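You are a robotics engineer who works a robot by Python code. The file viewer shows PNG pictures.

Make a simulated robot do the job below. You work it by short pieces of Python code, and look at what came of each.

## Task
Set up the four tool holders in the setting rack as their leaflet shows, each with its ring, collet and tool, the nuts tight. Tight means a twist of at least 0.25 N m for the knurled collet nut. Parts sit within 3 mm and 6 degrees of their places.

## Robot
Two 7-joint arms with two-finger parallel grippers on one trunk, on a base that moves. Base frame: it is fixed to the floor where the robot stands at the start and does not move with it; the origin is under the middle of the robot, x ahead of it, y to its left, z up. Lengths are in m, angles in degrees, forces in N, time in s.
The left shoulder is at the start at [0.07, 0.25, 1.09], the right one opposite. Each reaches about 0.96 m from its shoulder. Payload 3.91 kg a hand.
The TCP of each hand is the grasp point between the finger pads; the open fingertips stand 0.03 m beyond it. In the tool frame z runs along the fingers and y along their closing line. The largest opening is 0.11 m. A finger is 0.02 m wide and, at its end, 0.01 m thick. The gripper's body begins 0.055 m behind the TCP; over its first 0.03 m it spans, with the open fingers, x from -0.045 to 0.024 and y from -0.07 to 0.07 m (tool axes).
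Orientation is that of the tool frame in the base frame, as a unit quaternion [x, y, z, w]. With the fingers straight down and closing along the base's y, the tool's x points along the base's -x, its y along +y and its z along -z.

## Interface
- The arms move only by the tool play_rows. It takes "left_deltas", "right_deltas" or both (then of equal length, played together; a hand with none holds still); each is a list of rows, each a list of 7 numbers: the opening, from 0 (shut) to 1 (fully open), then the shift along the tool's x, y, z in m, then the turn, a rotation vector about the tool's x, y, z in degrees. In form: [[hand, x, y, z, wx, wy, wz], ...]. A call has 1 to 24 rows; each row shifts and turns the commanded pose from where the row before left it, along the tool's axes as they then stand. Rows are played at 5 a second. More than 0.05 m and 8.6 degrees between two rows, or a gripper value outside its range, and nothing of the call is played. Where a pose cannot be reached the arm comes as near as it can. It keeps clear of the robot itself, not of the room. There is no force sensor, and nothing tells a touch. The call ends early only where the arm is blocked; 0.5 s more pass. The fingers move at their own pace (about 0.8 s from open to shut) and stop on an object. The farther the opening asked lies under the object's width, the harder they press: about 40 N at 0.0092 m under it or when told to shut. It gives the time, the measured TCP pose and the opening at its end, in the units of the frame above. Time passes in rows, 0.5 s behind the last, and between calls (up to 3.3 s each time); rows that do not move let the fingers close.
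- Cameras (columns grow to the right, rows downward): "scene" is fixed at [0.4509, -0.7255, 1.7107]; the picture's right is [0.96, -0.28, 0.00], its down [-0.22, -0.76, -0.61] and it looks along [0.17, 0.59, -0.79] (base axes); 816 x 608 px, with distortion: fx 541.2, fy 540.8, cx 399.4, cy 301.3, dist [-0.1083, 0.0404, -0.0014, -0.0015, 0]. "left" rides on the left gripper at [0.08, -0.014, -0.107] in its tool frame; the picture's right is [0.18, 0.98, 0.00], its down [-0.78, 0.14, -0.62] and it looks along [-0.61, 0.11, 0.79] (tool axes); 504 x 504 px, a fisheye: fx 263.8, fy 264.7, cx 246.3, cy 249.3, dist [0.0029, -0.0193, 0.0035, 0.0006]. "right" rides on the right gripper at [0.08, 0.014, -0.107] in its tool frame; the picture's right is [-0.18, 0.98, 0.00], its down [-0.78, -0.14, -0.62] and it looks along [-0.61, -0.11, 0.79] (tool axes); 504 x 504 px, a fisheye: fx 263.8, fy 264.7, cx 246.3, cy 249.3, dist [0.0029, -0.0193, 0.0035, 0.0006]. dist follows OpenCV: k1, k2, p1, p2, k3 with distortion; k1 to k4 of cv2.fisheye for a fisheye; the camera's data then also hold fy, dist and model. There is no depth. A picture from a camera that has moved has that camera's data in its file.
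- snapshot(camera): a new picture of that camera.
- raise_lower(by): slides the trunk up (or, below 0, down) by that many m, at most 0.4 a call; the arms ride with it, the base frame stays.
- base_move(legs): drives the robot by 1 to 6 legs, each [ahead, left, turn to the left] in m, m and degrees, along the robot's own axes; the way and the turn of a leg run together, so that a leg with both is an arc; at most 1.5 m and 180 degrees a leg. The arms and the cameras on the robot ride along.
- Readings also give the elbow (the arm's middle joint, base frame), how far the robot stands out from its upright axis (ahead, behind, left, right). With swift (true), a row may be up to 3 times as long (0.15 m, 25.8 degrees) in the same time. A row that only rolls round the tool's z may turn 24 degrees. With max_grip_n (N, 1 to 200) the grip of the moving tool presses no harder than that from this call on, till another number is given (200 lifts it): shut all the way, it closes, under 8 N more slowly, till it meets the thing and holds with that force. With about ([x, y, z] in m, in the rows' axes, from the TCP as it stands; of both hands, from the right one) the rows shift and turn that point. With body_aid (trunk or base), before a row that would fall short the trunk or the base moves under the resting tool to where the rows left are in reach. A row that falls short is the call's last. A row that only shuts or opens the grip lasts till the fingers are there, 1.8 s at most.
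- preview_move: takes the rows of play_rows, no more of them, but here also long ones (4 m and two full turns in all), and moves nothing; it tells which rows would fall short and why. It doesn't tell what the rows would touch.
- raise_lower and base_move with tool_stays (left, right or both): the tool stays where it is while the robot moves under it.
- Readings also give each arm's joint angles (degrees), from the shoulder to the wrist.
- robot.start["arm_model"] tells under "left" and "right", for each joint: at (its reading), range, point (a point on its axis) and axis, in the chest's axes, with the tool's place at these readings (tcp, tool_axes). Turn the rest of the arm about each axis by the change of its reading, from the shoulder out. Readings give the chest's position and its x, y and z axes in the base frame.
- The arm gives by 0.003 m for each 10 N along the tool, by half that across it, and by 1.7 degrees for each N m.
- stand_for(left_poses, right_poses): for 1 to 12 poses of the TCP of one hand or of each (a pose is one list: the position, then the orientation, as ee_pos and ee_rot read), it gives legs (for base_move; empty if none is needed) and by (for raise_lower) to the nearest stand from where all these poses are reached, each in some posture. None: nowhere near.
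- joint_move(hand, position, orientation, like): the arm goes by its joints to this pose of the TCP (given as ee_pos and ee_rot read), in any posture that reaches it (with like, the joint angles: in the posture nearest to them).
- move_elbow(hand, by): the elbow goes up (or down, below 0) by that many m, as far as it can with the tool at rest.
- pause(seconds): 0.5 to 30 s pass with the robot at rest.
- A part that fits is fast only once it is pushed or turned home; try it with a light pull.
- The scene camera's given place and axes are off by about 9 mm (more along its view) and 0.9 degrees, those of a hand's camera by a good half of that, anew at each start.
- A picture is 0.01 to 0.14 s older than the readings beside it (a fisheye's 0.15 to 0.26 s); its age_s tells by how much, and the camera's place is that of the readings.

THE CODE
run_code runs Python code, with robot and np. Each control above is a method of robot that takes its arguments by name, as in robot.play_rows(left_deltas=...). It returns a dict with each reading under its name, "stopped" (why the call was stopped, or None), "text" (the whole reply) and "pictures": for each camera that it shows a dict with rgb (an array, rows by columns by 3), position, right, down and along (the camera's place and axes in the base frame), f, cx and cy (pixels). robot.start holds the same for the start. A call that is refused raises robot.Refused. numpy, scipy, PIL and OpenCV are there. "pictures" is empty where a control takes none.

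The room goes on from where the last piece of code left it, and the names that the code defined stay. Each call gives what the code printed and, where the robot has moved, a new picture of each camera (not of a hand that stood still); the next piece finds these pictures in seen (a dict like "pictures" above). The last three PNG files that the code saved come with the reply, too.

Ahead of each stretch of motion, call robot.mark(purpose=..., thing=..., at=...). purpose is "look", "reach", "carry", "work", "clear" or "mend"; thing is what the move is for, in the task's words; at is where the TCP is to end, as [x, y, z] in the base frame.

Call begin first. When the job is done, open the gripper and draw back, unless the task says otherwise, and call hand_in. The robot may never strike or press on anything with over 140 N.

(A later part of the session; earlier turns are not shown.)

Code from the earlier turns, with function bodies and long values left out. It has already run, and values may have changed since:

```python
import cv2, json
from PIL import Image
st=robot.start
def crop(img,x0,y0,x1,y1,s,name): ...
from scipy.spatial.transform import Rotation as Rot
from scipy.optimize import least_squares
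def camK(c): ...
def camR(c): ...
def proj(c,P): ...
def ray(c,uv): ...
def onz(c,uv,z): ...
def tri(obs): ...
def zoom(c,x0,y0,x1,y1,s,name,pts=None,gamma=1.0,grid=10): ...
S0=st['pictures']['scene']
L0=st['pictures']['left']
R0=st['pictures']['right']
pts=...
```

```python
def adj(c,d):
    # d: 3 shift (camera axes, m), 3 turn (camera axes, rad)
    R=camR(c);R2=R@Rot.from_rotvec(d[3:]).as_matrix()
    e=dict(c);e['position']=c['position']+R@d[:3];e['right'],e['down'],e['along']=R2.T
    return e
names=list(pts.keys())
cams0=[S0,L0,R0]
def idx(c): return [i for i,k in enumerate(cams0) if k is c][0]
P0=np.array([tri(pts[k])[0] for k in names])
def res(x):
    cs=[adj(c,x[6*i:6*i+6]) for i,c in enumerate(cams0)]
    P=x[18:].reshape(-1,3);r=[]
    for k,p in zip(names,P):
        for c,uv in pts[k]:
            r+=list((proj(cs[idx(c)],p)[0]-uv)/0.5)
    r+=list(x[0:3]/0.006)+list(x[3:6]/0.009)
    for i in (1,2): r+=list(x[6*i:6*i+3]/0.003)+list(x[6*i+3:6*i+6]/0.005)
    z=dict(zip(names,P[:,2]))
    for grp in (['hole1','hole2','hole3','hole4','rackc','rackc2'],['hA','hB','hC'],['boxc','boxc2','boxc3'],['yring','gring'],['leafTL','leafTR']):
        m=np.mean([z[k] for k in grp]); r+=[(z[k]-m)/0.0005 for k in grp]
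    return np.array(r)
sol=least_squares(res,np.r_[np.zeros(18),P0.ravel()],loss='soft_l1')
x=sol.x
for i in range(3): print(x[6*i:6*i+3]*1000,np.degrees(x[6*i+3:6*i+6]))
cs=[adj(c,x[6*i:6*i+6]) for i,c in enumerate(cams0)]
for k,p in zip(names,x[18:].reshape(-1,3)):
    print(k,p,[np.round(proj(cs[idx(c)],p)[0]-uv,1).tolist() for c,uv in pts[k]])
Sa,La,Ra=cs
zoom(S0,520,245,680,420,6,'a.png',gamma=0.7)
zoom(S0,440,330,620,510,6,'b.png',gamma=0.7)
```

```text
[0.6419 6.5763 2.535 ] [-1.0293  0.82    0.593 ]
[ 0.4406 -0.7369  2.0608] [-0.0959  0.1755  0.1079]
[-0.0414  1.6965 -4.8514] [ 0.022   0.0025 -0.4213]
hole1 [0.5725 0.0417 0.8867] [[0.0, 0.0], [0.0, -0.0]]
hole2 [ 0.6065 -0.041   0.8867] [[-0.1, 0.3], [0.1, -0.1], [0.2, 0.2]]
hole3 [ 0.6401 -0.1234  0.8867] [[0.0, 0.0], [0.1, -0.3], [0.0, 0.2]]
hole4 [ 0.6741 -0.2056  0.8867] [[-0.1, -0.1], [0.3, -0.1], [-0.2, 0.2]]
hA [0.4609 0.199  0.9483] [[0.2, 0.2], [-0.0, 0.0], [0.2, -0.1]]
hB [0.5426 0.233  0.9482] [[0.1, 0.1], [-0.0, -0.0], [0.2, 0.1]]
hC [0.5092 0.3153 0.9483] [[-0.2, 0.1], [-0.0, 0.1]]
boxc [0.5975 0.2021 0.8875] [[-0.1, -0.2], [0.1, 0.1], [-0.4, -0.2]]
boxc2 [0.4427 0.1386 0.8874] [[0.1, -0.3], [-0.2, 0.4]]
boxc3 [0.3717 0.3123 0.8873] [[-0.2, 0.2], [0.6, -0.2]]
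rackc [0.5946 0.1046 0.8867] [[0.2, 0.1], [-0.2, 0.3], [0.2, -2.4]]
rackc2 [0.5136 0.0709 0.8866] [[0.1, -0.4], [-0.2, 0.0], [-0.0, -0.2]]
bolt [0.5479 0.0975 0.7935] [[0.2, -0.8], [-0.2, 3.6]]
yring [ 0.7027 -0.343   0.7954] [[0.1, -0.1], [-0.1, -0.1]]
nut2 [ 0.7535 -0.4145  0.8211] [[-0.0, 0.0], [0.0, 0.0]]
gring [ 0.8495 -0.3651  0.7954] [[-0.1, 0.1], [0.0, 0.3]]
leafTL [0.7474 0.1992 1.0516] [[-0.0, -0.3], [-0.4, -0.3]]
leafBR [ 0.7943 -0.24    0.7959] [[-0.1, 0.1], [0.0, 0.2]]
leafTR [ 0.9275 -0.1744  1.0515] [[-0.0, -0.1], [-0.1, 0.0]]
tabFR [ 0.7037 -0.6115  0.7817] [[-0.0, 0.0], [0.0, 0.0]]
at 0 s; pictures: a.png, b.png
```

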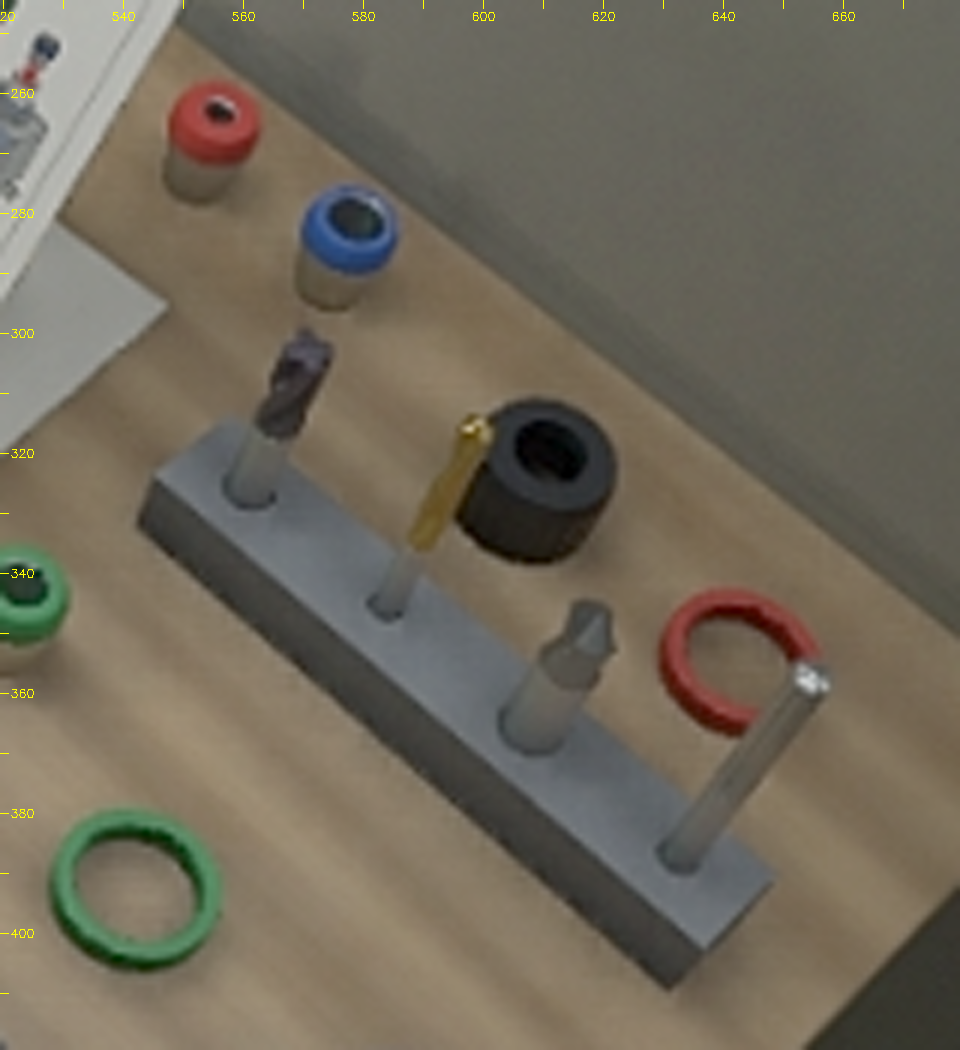

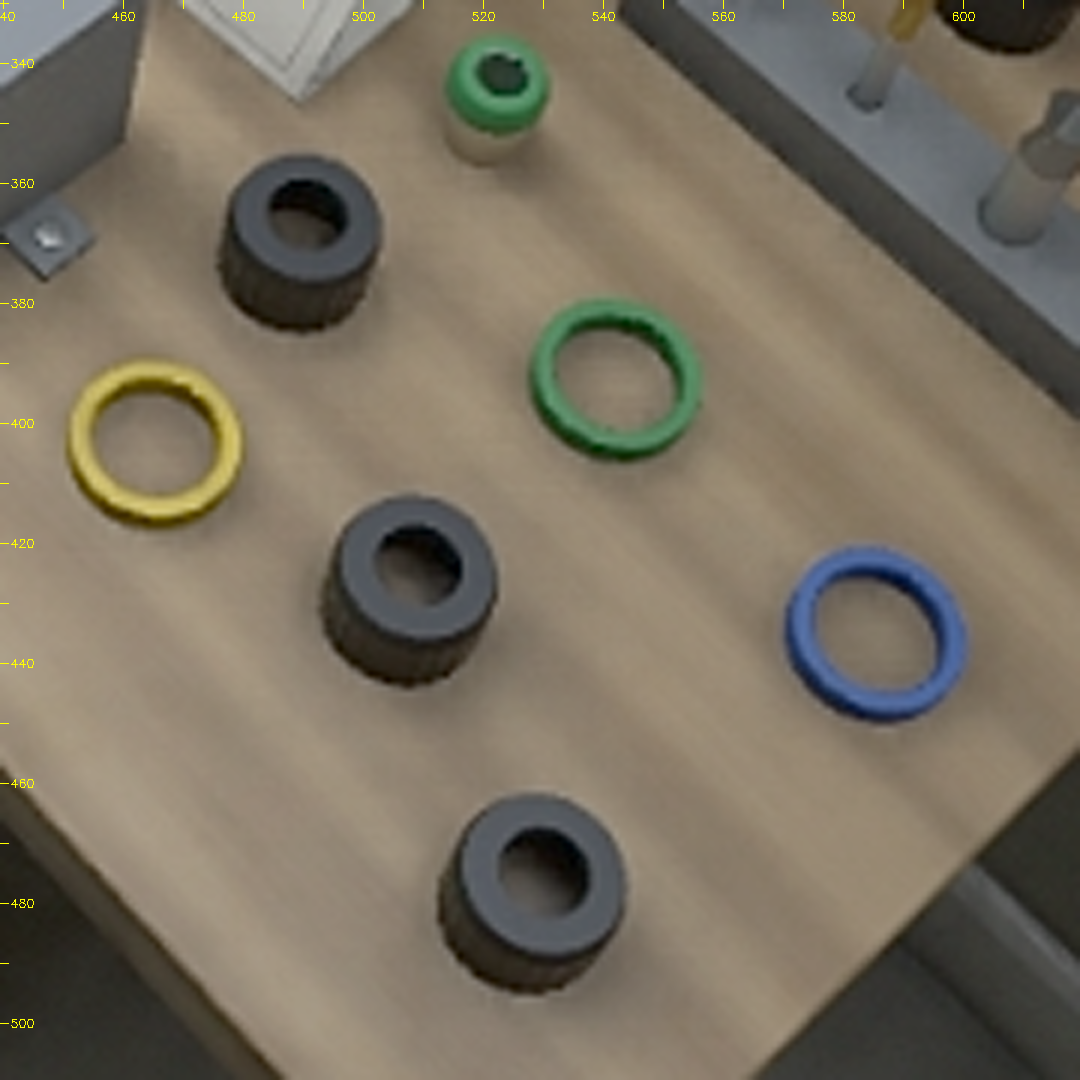

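```python
ZT=0.789
th=np.arctan2(0.6741-0.5725,0.0417+0.2056);print(np.degrees(th))
ev=np.array([np.cos(th),np.sin(th),0]);eu=np.array([-np.sin(th),np.cos(th),0]) # ev: away from robot, eu: to the left
O=np.array([0.6233,-0.082,0])
def tb(P): P=np.array(P)-O; return np.array([P@ev,P@eu,P[2]])
def fb(v,u,z): return O+v*ev+u*eu+np.array([0,0,z])
items={'ringY':((465.4,403),0.006),'ringG':((542.1,392.2),0.006),'ringB':((585.3,434.5),0.006),'ringR':((642.5,354.3),0.006),
'nut1':((490.5,365.2),0.03),'nut2':((509,423.8),0.03),'nut3':((530,475),0.03),'nut4':((611,319.8),0.03),
'colG':((523,341.5),0.035),'colR':((555.8,263),0.035),'colB':((578.5,280.7),0.035),
'tEnd':((561,325.3),0.02),'tDrill':((584,345),0.02),'tCham':((608.3,365.3),0.02),'tReam':((632.8,386.7),0.02),
'tabFR':((524,549),0),'tabBR':((701,369),0),'tabBL':((381,122.5),0),'tabF':((300,303),0),'leafback':((547.3,295),0)}
M={}
for k,(uv,h) in items.items():
    P=onz(Sa,uv,ZT+h)[0];M[k]=P;print(k,P,tb(P))
for k,p in zip(names,x[18:].reshape(-1,3)): print(k,tb(p))
print('robot',tb([0,0,0]))
def height(c,base,uv):
    from scipy.optimize import minimize_scalar
    r=minimize_scalar(lambda h:np.linalg.norm(proj(c,base+[0,0,h])[0]-uv),bounds=(-.2,.2),method='bounded');return r.x,r.fun
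for k,uv in (('tEnd',(570.5,302.5)),('tDrill',(598.5,315.5)),('tCham',(618.5,346.5)),('tReam',(654.5,357.3))): print(k,height(Sa,M[k],uv))
print('block h',height(Sa,onz(Sa,(631,409.5),ZT)[0],(636.5,402.3)))
print('nut3 h',height(Sa,onz(Sa,(527.3,481.5),ZT)[0],(530,475)))
print('ring d',np.linalg.norm(np.diff(onz(Sa,[(450.6,403),(480.1,403)],ZT+.006),axis=0)),np.linalg.norm(np.diff(onz(Sa,[(455.2,403),(475.6,403)],ZT+.006),axis=0)))
print('nut d',np.linalg.norm(np.diff(onz(Sa,[(515,475),(544,475)],ZT+.03),axis=0)),np.linalg.norm(np.diff(onz(Sa,[(522.6,475),(537.8,475)],ZT+.03),axis=0)))
print('hole d',np.linalg.norm(np.diff(onz(Sa,[(417.3,320.6),(441.7,320.6)],.887),axis=0)))
print('rim d',np.linalg.norm(np.diff(onz(La,[(253,58.5),(289,58.5)],.948),axis=0)))
print('col d',np.linalg.norm(np.diff(onz(Sa,[(513.5,344),(531,344)],ZT+.03),axis=0)))
print('table front L',tb(onz(La,(315.5,14),ZT)[0]),tb(onz(La,(140,50.5),ZT)[0]))
```

```text
22.33467424728653
ringY [ 0.7027 -0.3423  0.795 ] [-0.0255 -0.2709  0.795 ]
ringG [ 0.8495 -0.3652  0.795 ] [ 0.1016 -0.3479  0.795 ]
ringB [ 0.8878 -0.4672  0.795 ] [ 0.0983 -0.4569  0.795 ]
ringR [ 1.0821 -0.3511  0.795 ] [ 0.3221 -0.4232  0.795 ]
nut1 [ 0.7698 -0.2932  0.819 ] [ 0.0552 -0.251   0.819 ]
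nut2 [ 0.7552 -0.4137  0.819 ] [-0.004  -0.3569  0.819 ]
nut3 [ 0.7519 -0.5101  0.819 ] [-0.0437 -0.4449  0.819 ]
nut4 [ 1.047  -0.2694  0.819 ] [ 0.3207 -0.3344  0.819 ]
colG [ 0.8492 -0.2656  0.824 ] [ 0.1391 -0.2557  0.824 ]
colR [ 1.004  -0.1026  0.824 ] [ 0.3443 -0.1637  0.824 ]
colB [ 1.0283 -0.1615  0.824 ] [ 0.3444 -0.2274  0.824 ]
tEnd [ 0.9469 -0.2454  0.809 ] [ 0.2372 -0.2741  0.809 ]
tDrill [ 0.9695 -0.3018  0.809 ] [ 0.2367 -0.3348  0.809 ]
tCham [ 0.9931 -0.3578  0.809 ] [ 0.2373 -0.3957  0.809 ]
tReam [ 1.015  -0.4138  0.809 ] [ 0.2363 -0.4558  0.809 ]
tabFR [ 0.7017 -0.6124  0.789 ] [-0.129  -0.5204  0.789 ]
tabBR [ 1.1842 -0.4159  0.789 ] [ 0.3919 -0.522   0.789 ]
tabBL [0.7935 0.543  0.789 ] [0.3949 0.5135 0.789 ]
tabF [ 0.4545 -0.0211  0.789 ] [-0.133   0.1205  0.789 ]
leafback [ 0.966  -0.1545  0.789 ] [ 0.2894 -0.1973  0.789 ]
hole1 [0.     0.1337 0.8867]
hole2 [0.     0.0443 0.8867]
hole3 [-0.0002 -0.0447  0.8867]
hole4 [-0.     -0.1336  0.8867]
hA [-0.0434  0.3217  0.9483]
hB [0.0451 0.322  0.9482]
hC [0.0455 0.4109 0.9483]
boxc [0.0841 0.2726 0.8875]
boxc2 [-0.0832  0.2727  0.8874]
boxc3 [-0.0829  0.4603  0.8873]
rackc [0.0443 0.1835 0.8867]
rackc2 [-0.0434  0.1831  0.8866]
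bolt [-0.0015  0.1946  0.7935]
yring [-0.0258 -0.2716  0.7954]
nut2 [-0.0059 -0.357   0.8211]
gring [ 0.1017 -0.3479  0.7954]
leafTL [0.2216 0.213  1.0516]
leafBR [ 0.0981 -0.2111  0.7959]
leafTR [ 0.2463 -0.2011  1.0515]
tabFR [-0.1269 -0.5203  0.7817]
robot [-0.5454  0.3127  0.    ]
tEnd (np.float64(0.07699559984698744), np.float64(0.3391407278419597))
tDrill (np.float64(0.10007379632282214), np.float64(0.7697557684277933))
tCham (np.float64(0.06611790400735801), np.float64(1.330445542015796))
tReam (np.float64(0.1077592251286513), np.float64(0.1617270338669398))
block h (np.float64(0.02973646754416659), np.float64(0.23668031171562887))
nut3 h (np.float64(0.030623346972715182), np.float64(1.1703635415400093))
ring d 0.05482134965770347 0.03790929628916515
nut d 0.04915362487377988 0.02576682778363286
hole d 0.04491068390694342
rim d 0.03954508276146408
col d 0.0344635229935821
table front L [-0.1257  0.518   0.789 ] [-0.1297  0.2164  0.789 ]
at 0 s; pictures: none, as the robot has not moved
```

```python
AM=st['arm_model']
def fk(hand,q,all_=False):
    m=AM[hand];R=np.eye(3);t=np.zeros(3);P=[]
    for i in range(7):
        a=np.array(m['axis'][i]);a/=np.linalg.norm(a);p=np.array(m['point'][i])
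        P.append(R@p+t)
        Ri=Rot.from_rotvec(a*np.radians(q[i]-m['at'][i])).as_matrix()
        t=R@(p-Ri@p)+t;R=R@Ri
    T=(R@np.array(m['tcp'])+t,R@np.array(m['tool_axes']).T)
    return (T+(np.array(P),)) if all_ else T
def Rdown(yaw):  # fingers down; yaw 0: tool x along -X, y along +Y
    return Rot.from_euler('z',yaw,degrees=True).as_matrix()@np.diag([-1.,1,-1])
def ik(hand,p,R,q0):
    rg=np.array(AM[hand]['range'])
    def r(q):
        pp,RR=fk(hand,q)
        return np.r_[(pp-p)*1000,np.degrees(Rot.from_matrix(RR@R.T).as_rotvec())*3,(q-q0)*0.01]
    s=least_squares(r,np.clip(q0,rg[:,0]+1,rg[:,1]-1),bounds=(rg[:,0],rg[:,1]))
    return s.x,np.linalg.norm(s.fun[:6])
qL=np.array(st['left_joint angles']);qR=np.array(st['right_joint angles'])
for vs,zs in ((-0.42,1.09),(-0.42,1.17)):
    print('stand',vs,zs)
    for nm,hand,v,u,z in [('hA','left',-.043,.322,.955),('hAup','left',-.043,.322,1.07),('hC','left',.045,.411,.955),('h4','left',0,-.134,1.07),('h4','left',0,-.134,.955),
        ('colR','right',.344,-.164,.85),('colY?','right',.344,-.08,.85),('colRup','right',.344,-.164,1.05),('ringR','right',.322,-.423,.82),('nut3','right',-.044,-.445,.835),('h1','right',0,.134,.95),('h1up','right',0,.134,1.1),('h4up','right',0,-.134,1.1)]:
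        q,e=ik(hand,np.array([v-vs,u+0.02,z-zs]),Rdown(0),qL if hand=='left' else qR)
        print(nm,np.round(q),round(e,2),fk(hand,q,True)[2][3]+[vs,-0.02,zs])
def quat(R): return Rot.from_matrix(R).as_quat()
TH=np.degrees(th)
def pose(v,u,z,yaw=0): return list(fb(v,u,z))+list(quat(Rdown(TH+yaw)))
r=robot.stand_for(left_poses=[pose(-.043,.411,.955),pose(.045,.411,1.07),pose(0,-.134,1.07),pose(0,-.134,.955)],right_poses=[pose(.344,-.164,.85),pose(.344,-.08,.85),pose(.322,-.423,.82),pose(-.044,-.445,.835),pose(0,.134,.95),pose(0,.134,1.1)])
print(r['text'])
```

```text
stand -0.42 1.09
hA [ 95.  79. -85. 136.  98. -96.  57.] 0.0 [-0.2605  0.6188  1.1009]
hAup [ 105.   75.  -75.  129.  113. -110.   59.] 0.0 [-0.2356  0.6102  1.1288]
hC [ 94.  79. -86. 116.  94. -97.  37.] 0.0 [-0.2587  0.6184  1.0991]
h4 [106.   3. -81.  98. 108. -97.  98.] 0.0 [0.0291 0.2316 1.207 ]
h4 [ 94.   3. -86. 103.  95. -94. 100.] 0.0 [0.0453 0.233  1.1204]
colR [  84.   17.  -86.   53.  -96.   89. -144.] 0.01 [ 0.0331 -0.3652  1.051 ]
colY? [  84.    7.  -87.   46.  -96.   88. -141.] 0.01 [ 0.0439 -0.2969  1.0541]
colRup [  98.   14.  -81.   47.  -91.  104. -146.] 0.01 [ 0.0341 -0.3473  1.1528]
ringR [  80.   40.  -83.   56.  -97.   86. -163.] 0.01 [-0.0372 -0.5097  1.0371]
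nut3 [  73.   90.  -85.  130.  -98.   81. -139.] 0.0 [-0.3318 -0.6704  1.0853]
h1 [ 89.  -3. -82.  97. -90.  98. -80.] 0.0 [ 0.0444 -0.2298  1.0859]
h1up [102.  -5. -72.  90. -77. 106. -82.] 0.0 [ 0.0325 -0.2189  1.182 ]
h4up [ 96.  33. -63. 119. -70. 114. -89.] 0.0 [-0.0101 -0.4706  1.1356]
stand -0.42 1.17
hA [ 87.  80. -92. 136.  86. -87.  57.] 0.0 [-0.2631  0.6195  1.1655]
hAup [  98.   78.  -82.  134.  103. -100.   57.] 0.0 [-0.2552  0.6172  1.1882]
hC [ 87.  79. -92. 117.  88. -87.  37.] 0.0 [-0.261   0.619   1.1665]
h4 [ 98.   3. -84. 102.  99. -94. 100.] 0.0 [0.0423 0.2327 1.2279]
h4 [ 85.   3. -89. 104.  85. -91. 100.] 0.0 [0.045  0.2337 1.1372]
colR [  78.   15.  -88.   49.  -98.   82. -146.] 0.01 [ 0.0301 -0.3535  1.0932]
colY? [  79.    5.  -89.   41.  -97.   82. -143.] 0.01 [ 0.0391 -0.2832  1.0948]
colRup [  92.   16.  -83.   52.  -93.   98. -144.] 0.01 [ 0.0352 -0.3626  1.1902]
ringR [  74.   37.  -85.   51.  -97.   79. -165.] 0.01 [-0.0341 -0.495   1.0829]
nut3 [  66.   86.  -91.  126. -107.   71. -137.] 0.0 [-0.3115 -0.6683  1.1508]
h1 [ 82.  -2. -87.  97. -98.  94. -81.] 0.0 [ 0.041  -0.2334  1.1156]
h1up [ 95.  -4. -77.  95. -84. 102. -80.] 0.0 [ 0.0419 -0.2255  1.2108]
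h4up [ 88.  35. -68. 124. -79. 108. -89.] 0.0 [-0.0152 -0.484   1.1693]
legs: [[0.375, -0.225, 0.0], [0.0, 0.0, 30.0]]
by: 0.2
at 0 s; pictures: scene
```

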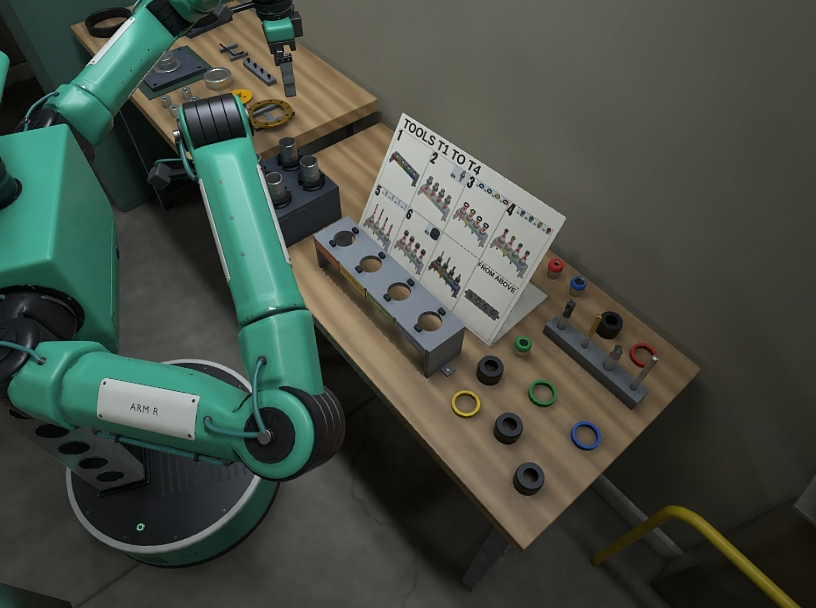

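```python
zoom(S0,560,420,816,608,4,'a.png',gamma=0.45)
zoom(S0,130,0,330,220,5,'b.png',gamma=0.6)
zoom(L0,100,150,260,310,6,'c.png',gamma=0.7,pts=proj(La,[fb(.344,u,.82) for u in (-.164,-.1,-.04,0.02,0.1,.2)]))
print(proj(La,[fb(.344,u,.82) for u in (-.164,-.1,-.04,0.02,0.1,.2)]))
print(proj(Sa,[fb(.344,u,.82) for u in (-.164,-.1,-.04,0.02,0.1,.2)]))
```

```text
[[ 84.9518 287.9394]
 [101.0474 285.6796]
 [117.8599 283.2715]
 [136.4499 280.5549]
 [164.0872 276.4168]
 [203.0239 270.3958]]
[[555.3724 264.3427]
 [533.5738 247.3656]
 [513.9597 232.1624]
 [495.119  217.6236]
 [471.1609 199.2279]
 [442.9985 177.7347]]
at 0 s; pictures: a.png, b.png, c.png
```

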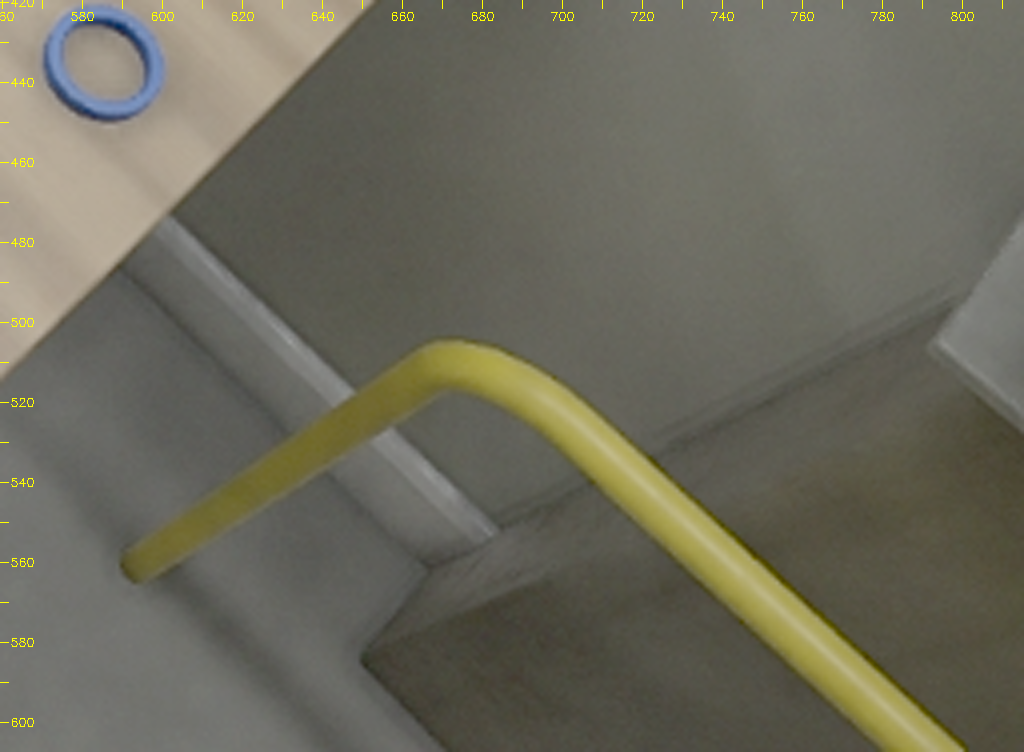

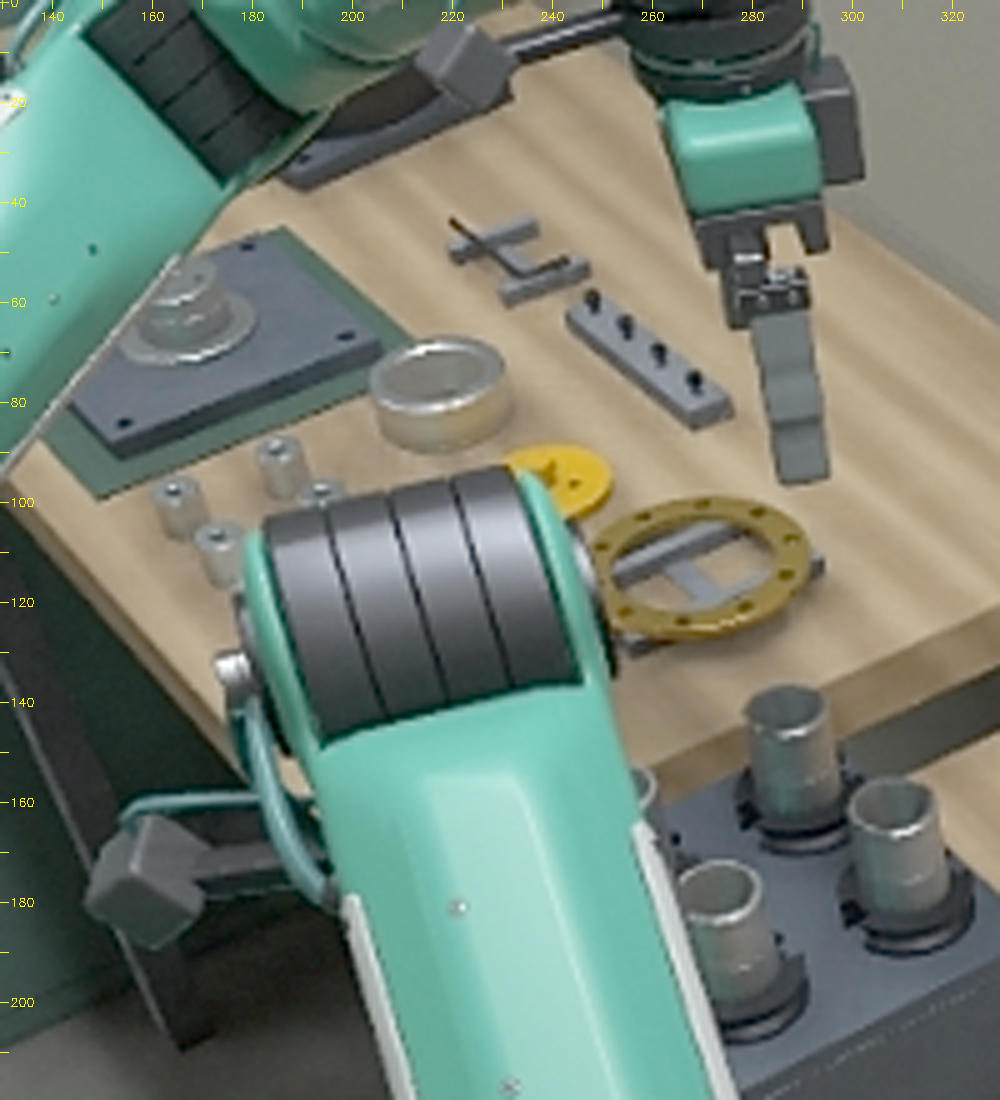

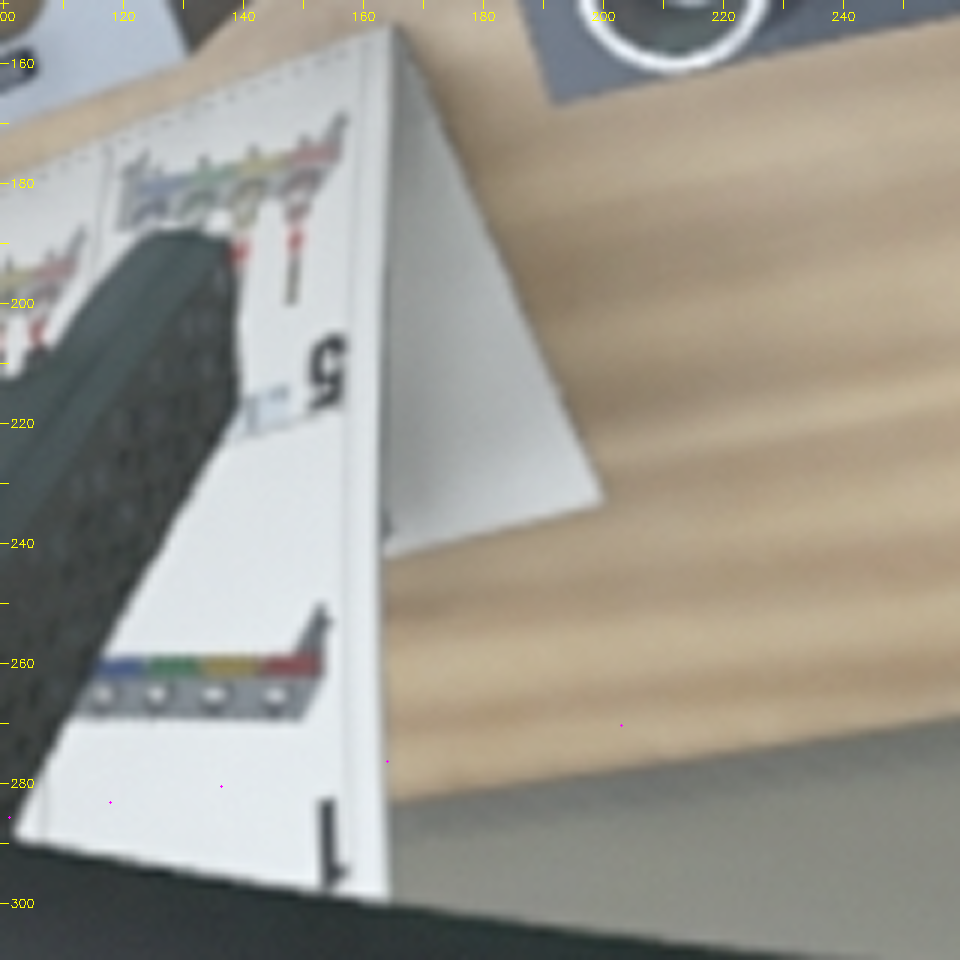

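```python
for uv in [(589.5,487),(630,526),(666.5,561.5),(593,562),(650,585)]: print(uv,tb(onz(Sa,uv,0)[0]))
for h in (0.08,0.1,0.12):print(tb(onz(Sa,(602,473),h)[0]),tb(onz(Sa,(685,551),h)[0]))
print(height(Sa,onz(Sa,(593,562),0)[0],(670,507)))
def height2(c,base,uv):
    from scipy.optimize import minimize_scalar
    r=minimize_scalar(lambda h:np.linalg.norm(proj(c,base+[0,0,h])[0]-uv),bounds=(0,1.5),method='bounded');return r.x,r.fun
print(height2(Sa,onz(Sa,(593,562),0)[0],(668,507)))
print('leaf BL',tb(onz(La,(165,153.5),ZT)[0]),'back',tb(onz(La,(200,233),ZT)[0]))
# table leg
print('leg',tb(onz(Sa,(468,588),0)[0]))
# hand: fingers & body in the camera
Lp=np.array(st['left_ee_pos']);Lr=Rot.from_quat(st['left_ee_rot']).as_matrix()
def tool2w(p,R,Q): return np.array(p)+np.atleast_2d(Q)@R.T
Q=[[sx*.01,sy*.055,0.03] for sx in (1,-1) for sy in (1,-1)]+[[.01,sy*.065,0.03] for sy in (1,-1)]+[[.024,sy*.07,-.055] for sy in (1,-1)]+[[.024,sy*.06,-.085] for sy in (1,-1)]
zoom(L0,0,150,504,504,2,'a.png',pts=proj(L0,tool2w(Lp,Lr,Q)),gamma=.6)
print(proj(L0,tool2w(Lp,Lr,Q)))
Rp=np.array(st['right_ee_pos']);Rr=Rot.from_quat(st['right_ee_rot']).as_matrix()
zoom(R0,0,150,504,504,2,'b.png',pts=proj(R0,tool2w(Rp,Rr,Q)),gamma=.6)
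for c,p,R in ((L0,Lp,Lr),(R0,Rp,Rr)): print(R.T@(c['position']-p),R.T@camR(c))
```

```text
(589.5, 487) [ 0.4089 -0.5164  0.    ]
(630, 526) [ 0.4101 -0.6805  0.    ]
(666.5, 561.5) [ 0.4104 -0.8206  0.    ]
(593, 562) [ 0.2396 -0.6719  0.    ]
(650, 585) [ 0.3181 -0.8268  0.    ]
[ 0.4351 -0.5146  0.08  ] [ 0.4378 -0.8268  0.08  ]
[ 0.4248 -0.5148  0.1   ] [ 0.4274 -0.8232  0.1   ]
[ 0.4144 -0.515   0.12  ] [ 0.417  -0.8195  0.12  ]
(np.float64(0.19999375770533404), np.float64(67.63802568621698))
(np.float64(0.5507634310136136), np.float64(4.395985712379844))
leaf BL [0.0746 0.2026 0.789 ] back [0.2637 0.2148 0.789 ]
leg [-0.0936 -0.48    0.    ]
[[334.4174 216.7476]
 [156.4541 188.2327]
 [323.9626 241.997 ]
 [156.5079 216.8376]
 [348.1102 219.5828]
 [140.8193 186.4649]
 [429.5417 308.2396]
 [ 48.0912 259.871 ]
 [442.706  376.2066]
 [ 27.0935 341.7342]]
[ 0.0804 -0.0137 -0.1075] [[ 0.1777 -0.7755 -0.6059]
 [ 0.9841  0.141   0.1082]
 [ 0.0015 -0.6155  0.7882]]
[ 0.0795  0.014  -0.1073] [[-0.1763 -0.7757 -0.6059]
 [ 0.9843 -0.1392 -0.1083]
 [-0.0003 -0.6155  0.7881]]
at 0 s; pictures: a.png, b.png
```

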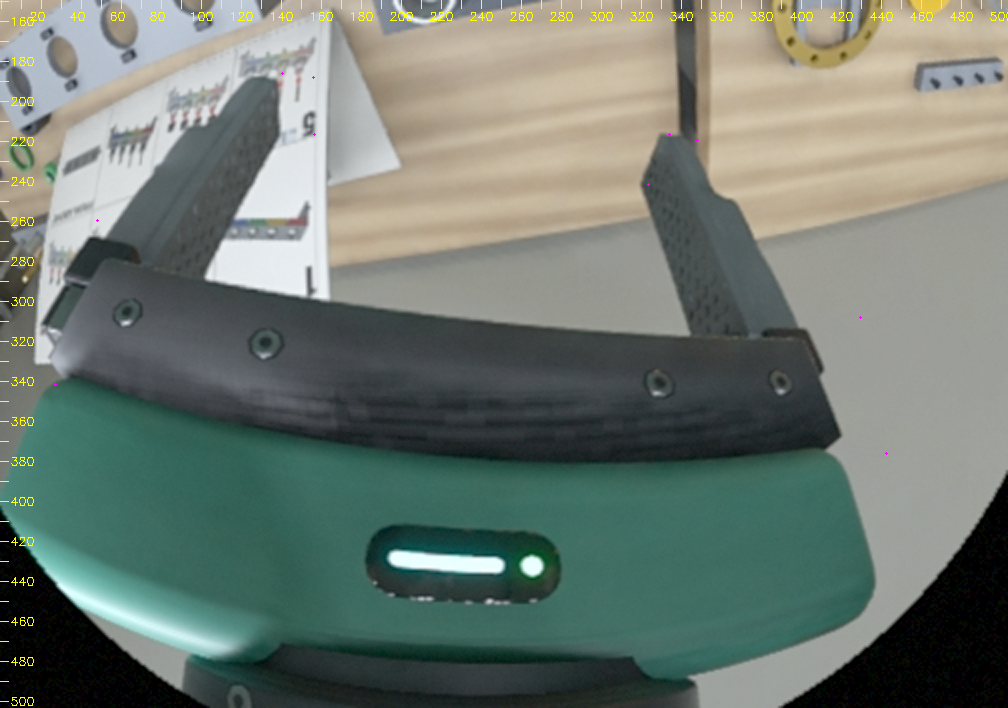

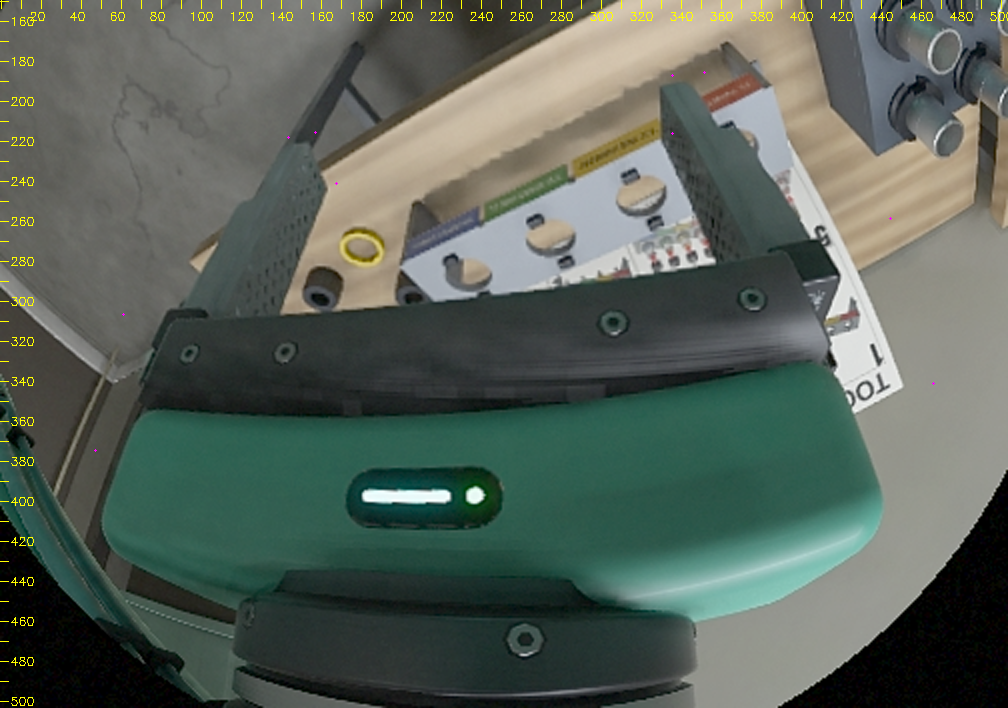

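```python
ang=np.radians(np.arange(0,360,4))
ctr=fb(-0.40,-0.08,0)
circ=np.c_[ctr[0]+.3*np.cos(ang),ctr[1]+.3*np.sin(ang),0*ang]
zoom(S0,0,300,520,608,2,'a.png',gamma=0.45,pts=proj(Sa,circ),grid=20)
zoom(R0,0,0,504,330,2,'b.png',gamma=0.5,pts=proj(Ra,circ),grid=20)
for z in (0,.4,.8,1.0): print(onz(Sa,(0,584),z),onz(Sa,(70,602),z))
```

```text
[[-0.6007 -0.1724  0.    ]] [[-0.3951 -0.2783  0.    ]]
[[-0.3541 -0.3031  0.4   ]] [[-0.1967 -0.3841  0.4   ]]
[[-0.1074 -0.4337  0.8   ]] [[ 0.0017 -0.4899  0.8   ]]
[[ 0.0159 -0.499   1.    ]] [[ 0.1009 -0.5428  1.    ]]
at 0 s; pictures: a.png, b.png
```

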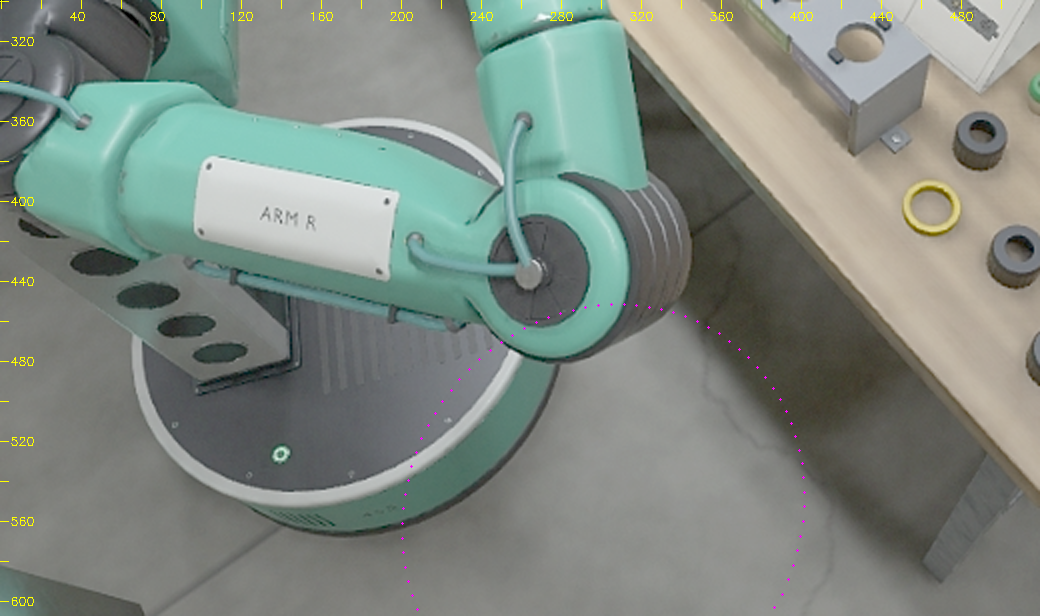

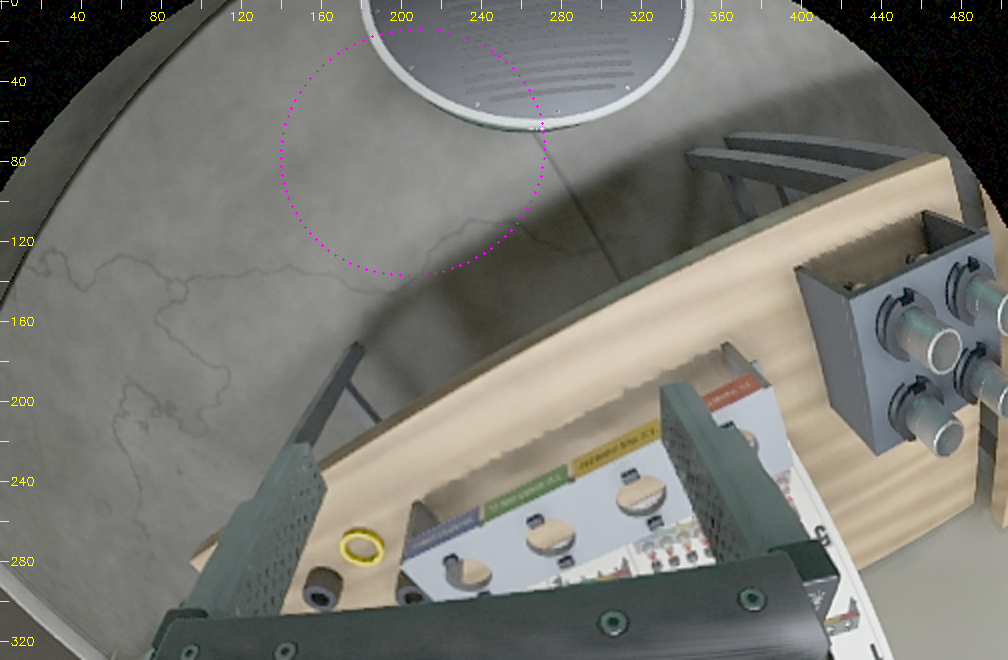

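```python
LOG=[]   # every hand picture with the pose readings
def keep(r,tag):
    for k,c in r['pictures'].items():
        e=dict(c);e['cam']=k;e['tag']=tag
        if k!='scene':
            e['p']=np.array(r[k+'_ee_pos']);e['q']=np.array(r[k+'_ee_rot']);e['w']=r[k+'_gripper_width']
        LOG.append(e)
keep(st,'start')
tgt=fb(-0.40,-0.08,0)[:2]
V=np.array([[np.sin(th)/th,-(1-np.cos(th))/th],[(1-np.cos(th))/th,np.sin(th)/th]])
leg=np.linalg.solve(V,tgt);print(leg)
robot.mark(purpose='reach',thing='tool holders',at=list(fb(0.13,0.19,1.31)))
r=robot.raise_lower(by=0.16);print(r['stopped'])
r=robot.base_move(legs=[[float(leg[0]),float(leg[1]),float(TH)]]);print(r['text']);print(r['pictures'].keys())
print(tb(list(r['robot x, y, heading'][:2])+[0]))
```

```text
[ 0.2201 -0.3594]
None
time: 5.8
left_ee_pos: [0.6687, 0.1479, 1.3151]
left_ee_rot: [-0.195, 0.981, -0.002, 0.0]
left_gripper_width: 0.1101
left_joint angles: [108.8, 49.1, -75.4, 100.5, 108.9, -115.3, 57.3]
left_elbow: [0.3823, 0.3162, 1.3463]
right_ee_pos: [0.704, -0.2742, 1.2834]
right_ee_rot: [-0.196, 0.981, -0.001, -0.001]
right_gripper_width: 0.1098
right_joint angles: [98.6, 34.9, -59.9, 121.0, -64.0, 115.2, -86.1]
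right_elbow: [0.8333, -0.5805, 1.3091]
trunk travel left (down, up): [-0.684, 0.256]
robot x, y, heading: [0.2821, -0.3108, 22.4]
stands out: [0.586, 0.29, 0.62, 0.545]
chest position: [0.2871, -0.304, 1.2477]
chest axes: [[0.9234, 0.3838, -0.0035], [-0.3838, 0.9234, -0.0006], [0.003, 0.0019, 1.0]]
dict_keys([])
[-0.4026 -0.082   0.    ]
at 6 s; pictures: scene, right, left
```

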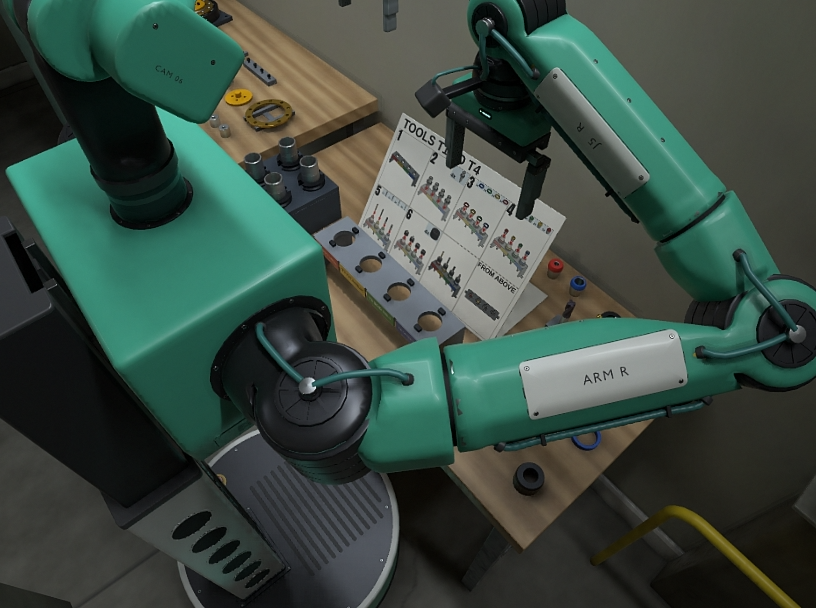

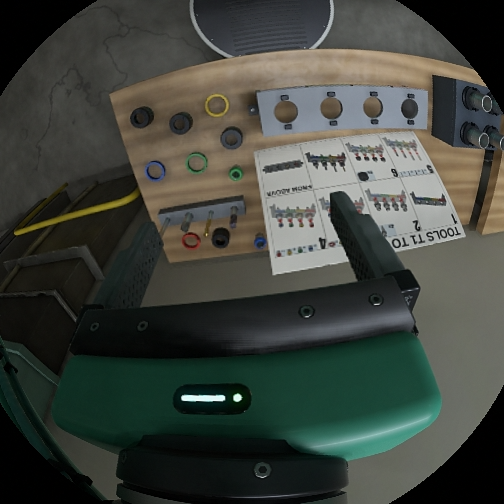

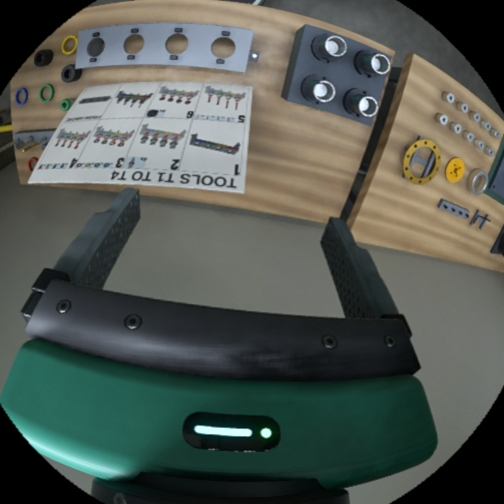

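```python
r=robot.snapshot(camera='left');print(r.keys());print(r['text'])
def snap(cam,tag,n=1):
    acc=None
    for i in range(n):
        r=robot.snapshot(camera=cam);im=r['pictures'][cam]['rgb'].astype(np.float32)
        acc=im if acc is None else acc+im
    keep(r,tag);e=LOG[-1];e['rgb']=np.clip(acc/n+.5,0,255).astype(np.uint8);e['id']=len(LOG)-1
    global RD;RD=r
    return e
```

```text
dict_keys(['stopped', 'text', 'taken', 'pictures'])
taken
at 6 s; pictures: none, as the robot has not moved
```

```python
r=robot.preview_move(left_deltas=[[1,0,0,0.001,0,0,0]]);print(r.keys(),r['text'])
RD={'left_ee_pos':[0.6687, 0.1479, 1.3151],'left_ee_rot':[-0.195, 0.981, -0.002, 0.0],'left_gripper_width':0.1101,'right_ee_pos':[0.704, -0.2742, 1.2834],'right_ee_rot':[-0.196, 0.981, -0.001, -0.001],'right_gripper_width':0.1098}
def snap(cam,tag,n=4):
    acc=0
    for i in range(n):
        r=robot.snapshot(camera=cam);acc=acc+r['pictures'][cam]['rgb'].astype(np.float32)
    e=dict(r['pictures'][cam]);e['rgb']=np.clip(acc/n+.5,0,255).astype(np.uint8);e['cam']=cam;e['tag']=tag;e['id']=len(LOG)
    if cam!='scene':
        e['p']=np.array(RD[cam+'_ee_pos']);e['q']=np.array(RD[cam+'_ee_rot']);e['w']=RD[cam+'_gripper_width']
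    LOG.append(e);return e
for i,e in enumerate(LOG): e['id']=i
L1=snap('left','stand');R1=snap('right','stand');S1=snap('scene','stand',6)
for e in LOG:
    if e['cam']!='scene':
        R=Rot.from_quat(e['q']).as_matrix();print(e['cam'],R.T@(e['position']-e['p']),(R.T@camR(e)).T.ravel())
def rect(c,o,a,b,W,H):
    X,Y=np.meshgrid((np.arange(W)+.5)/W,(np.arange(H)+.5)/H)
    P=o+X.reshape(-1,1)*a+Y.reshape(-1,1)*b
    uv=proj(c,P).reshape(H,W,2).astype(np.float32)
    return cv2.remap(c['rgb'],uv[...,0],uv[...,1],cv2.INTER_CUBIC)
TL=fb(0.2216,0.213,1.0516);TR=fb(0.2463,-0.2011,1.0515);BL=fb(0.0746,0.2026,0.792)
Image.fromarray(rect(Sa,TL,TR-TL,BL-TL,1400,1000)).save('a.png')
zoom(R1,100,70,300,280,5,'b.png',gamma=.8)
zoom(L1,10,70,270,210,5,'c.png',gamma=.8)
print(robot.snapshot(camera='left')['pictures']['left']['position'],L1['position'])
```

```text
dict_keys(['stopped', 'text', 'every row is in reach', 'pictures']) every row is in reach
right [ 0.0795  0.014  -0.1073] [-0.1763  0.9843 -0.0003 -0.7757 -0.1392 -0.6155 -0.6059 -0.1083  0.7881]
left [ 0.0804 -0.0137 -0.1075] [ 0.1777  0.9841  0.0015 -0.7755  0.141  -0.6155 -0.6059  0.1082  0.7882]
left [ 0.082  -0.0149 -0.1078] [ 0.1772  0.9842 -0.003  -0.7766  0.1379 -0.6147 -0.6045  0.1113  0.7888]
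right [ 0.0787  0.0143 -0.107 ] [-0.179   0.9838 -0.0008 -0.7747 -0.1415 -0.6163 -0.6064 -0.1097  0.7875]
[0.5985 0.1032 1.423 ] [0.5985 0.1032 1.423 ]
at 6 s; pictures: scene, a.png, b.png, c.png
```

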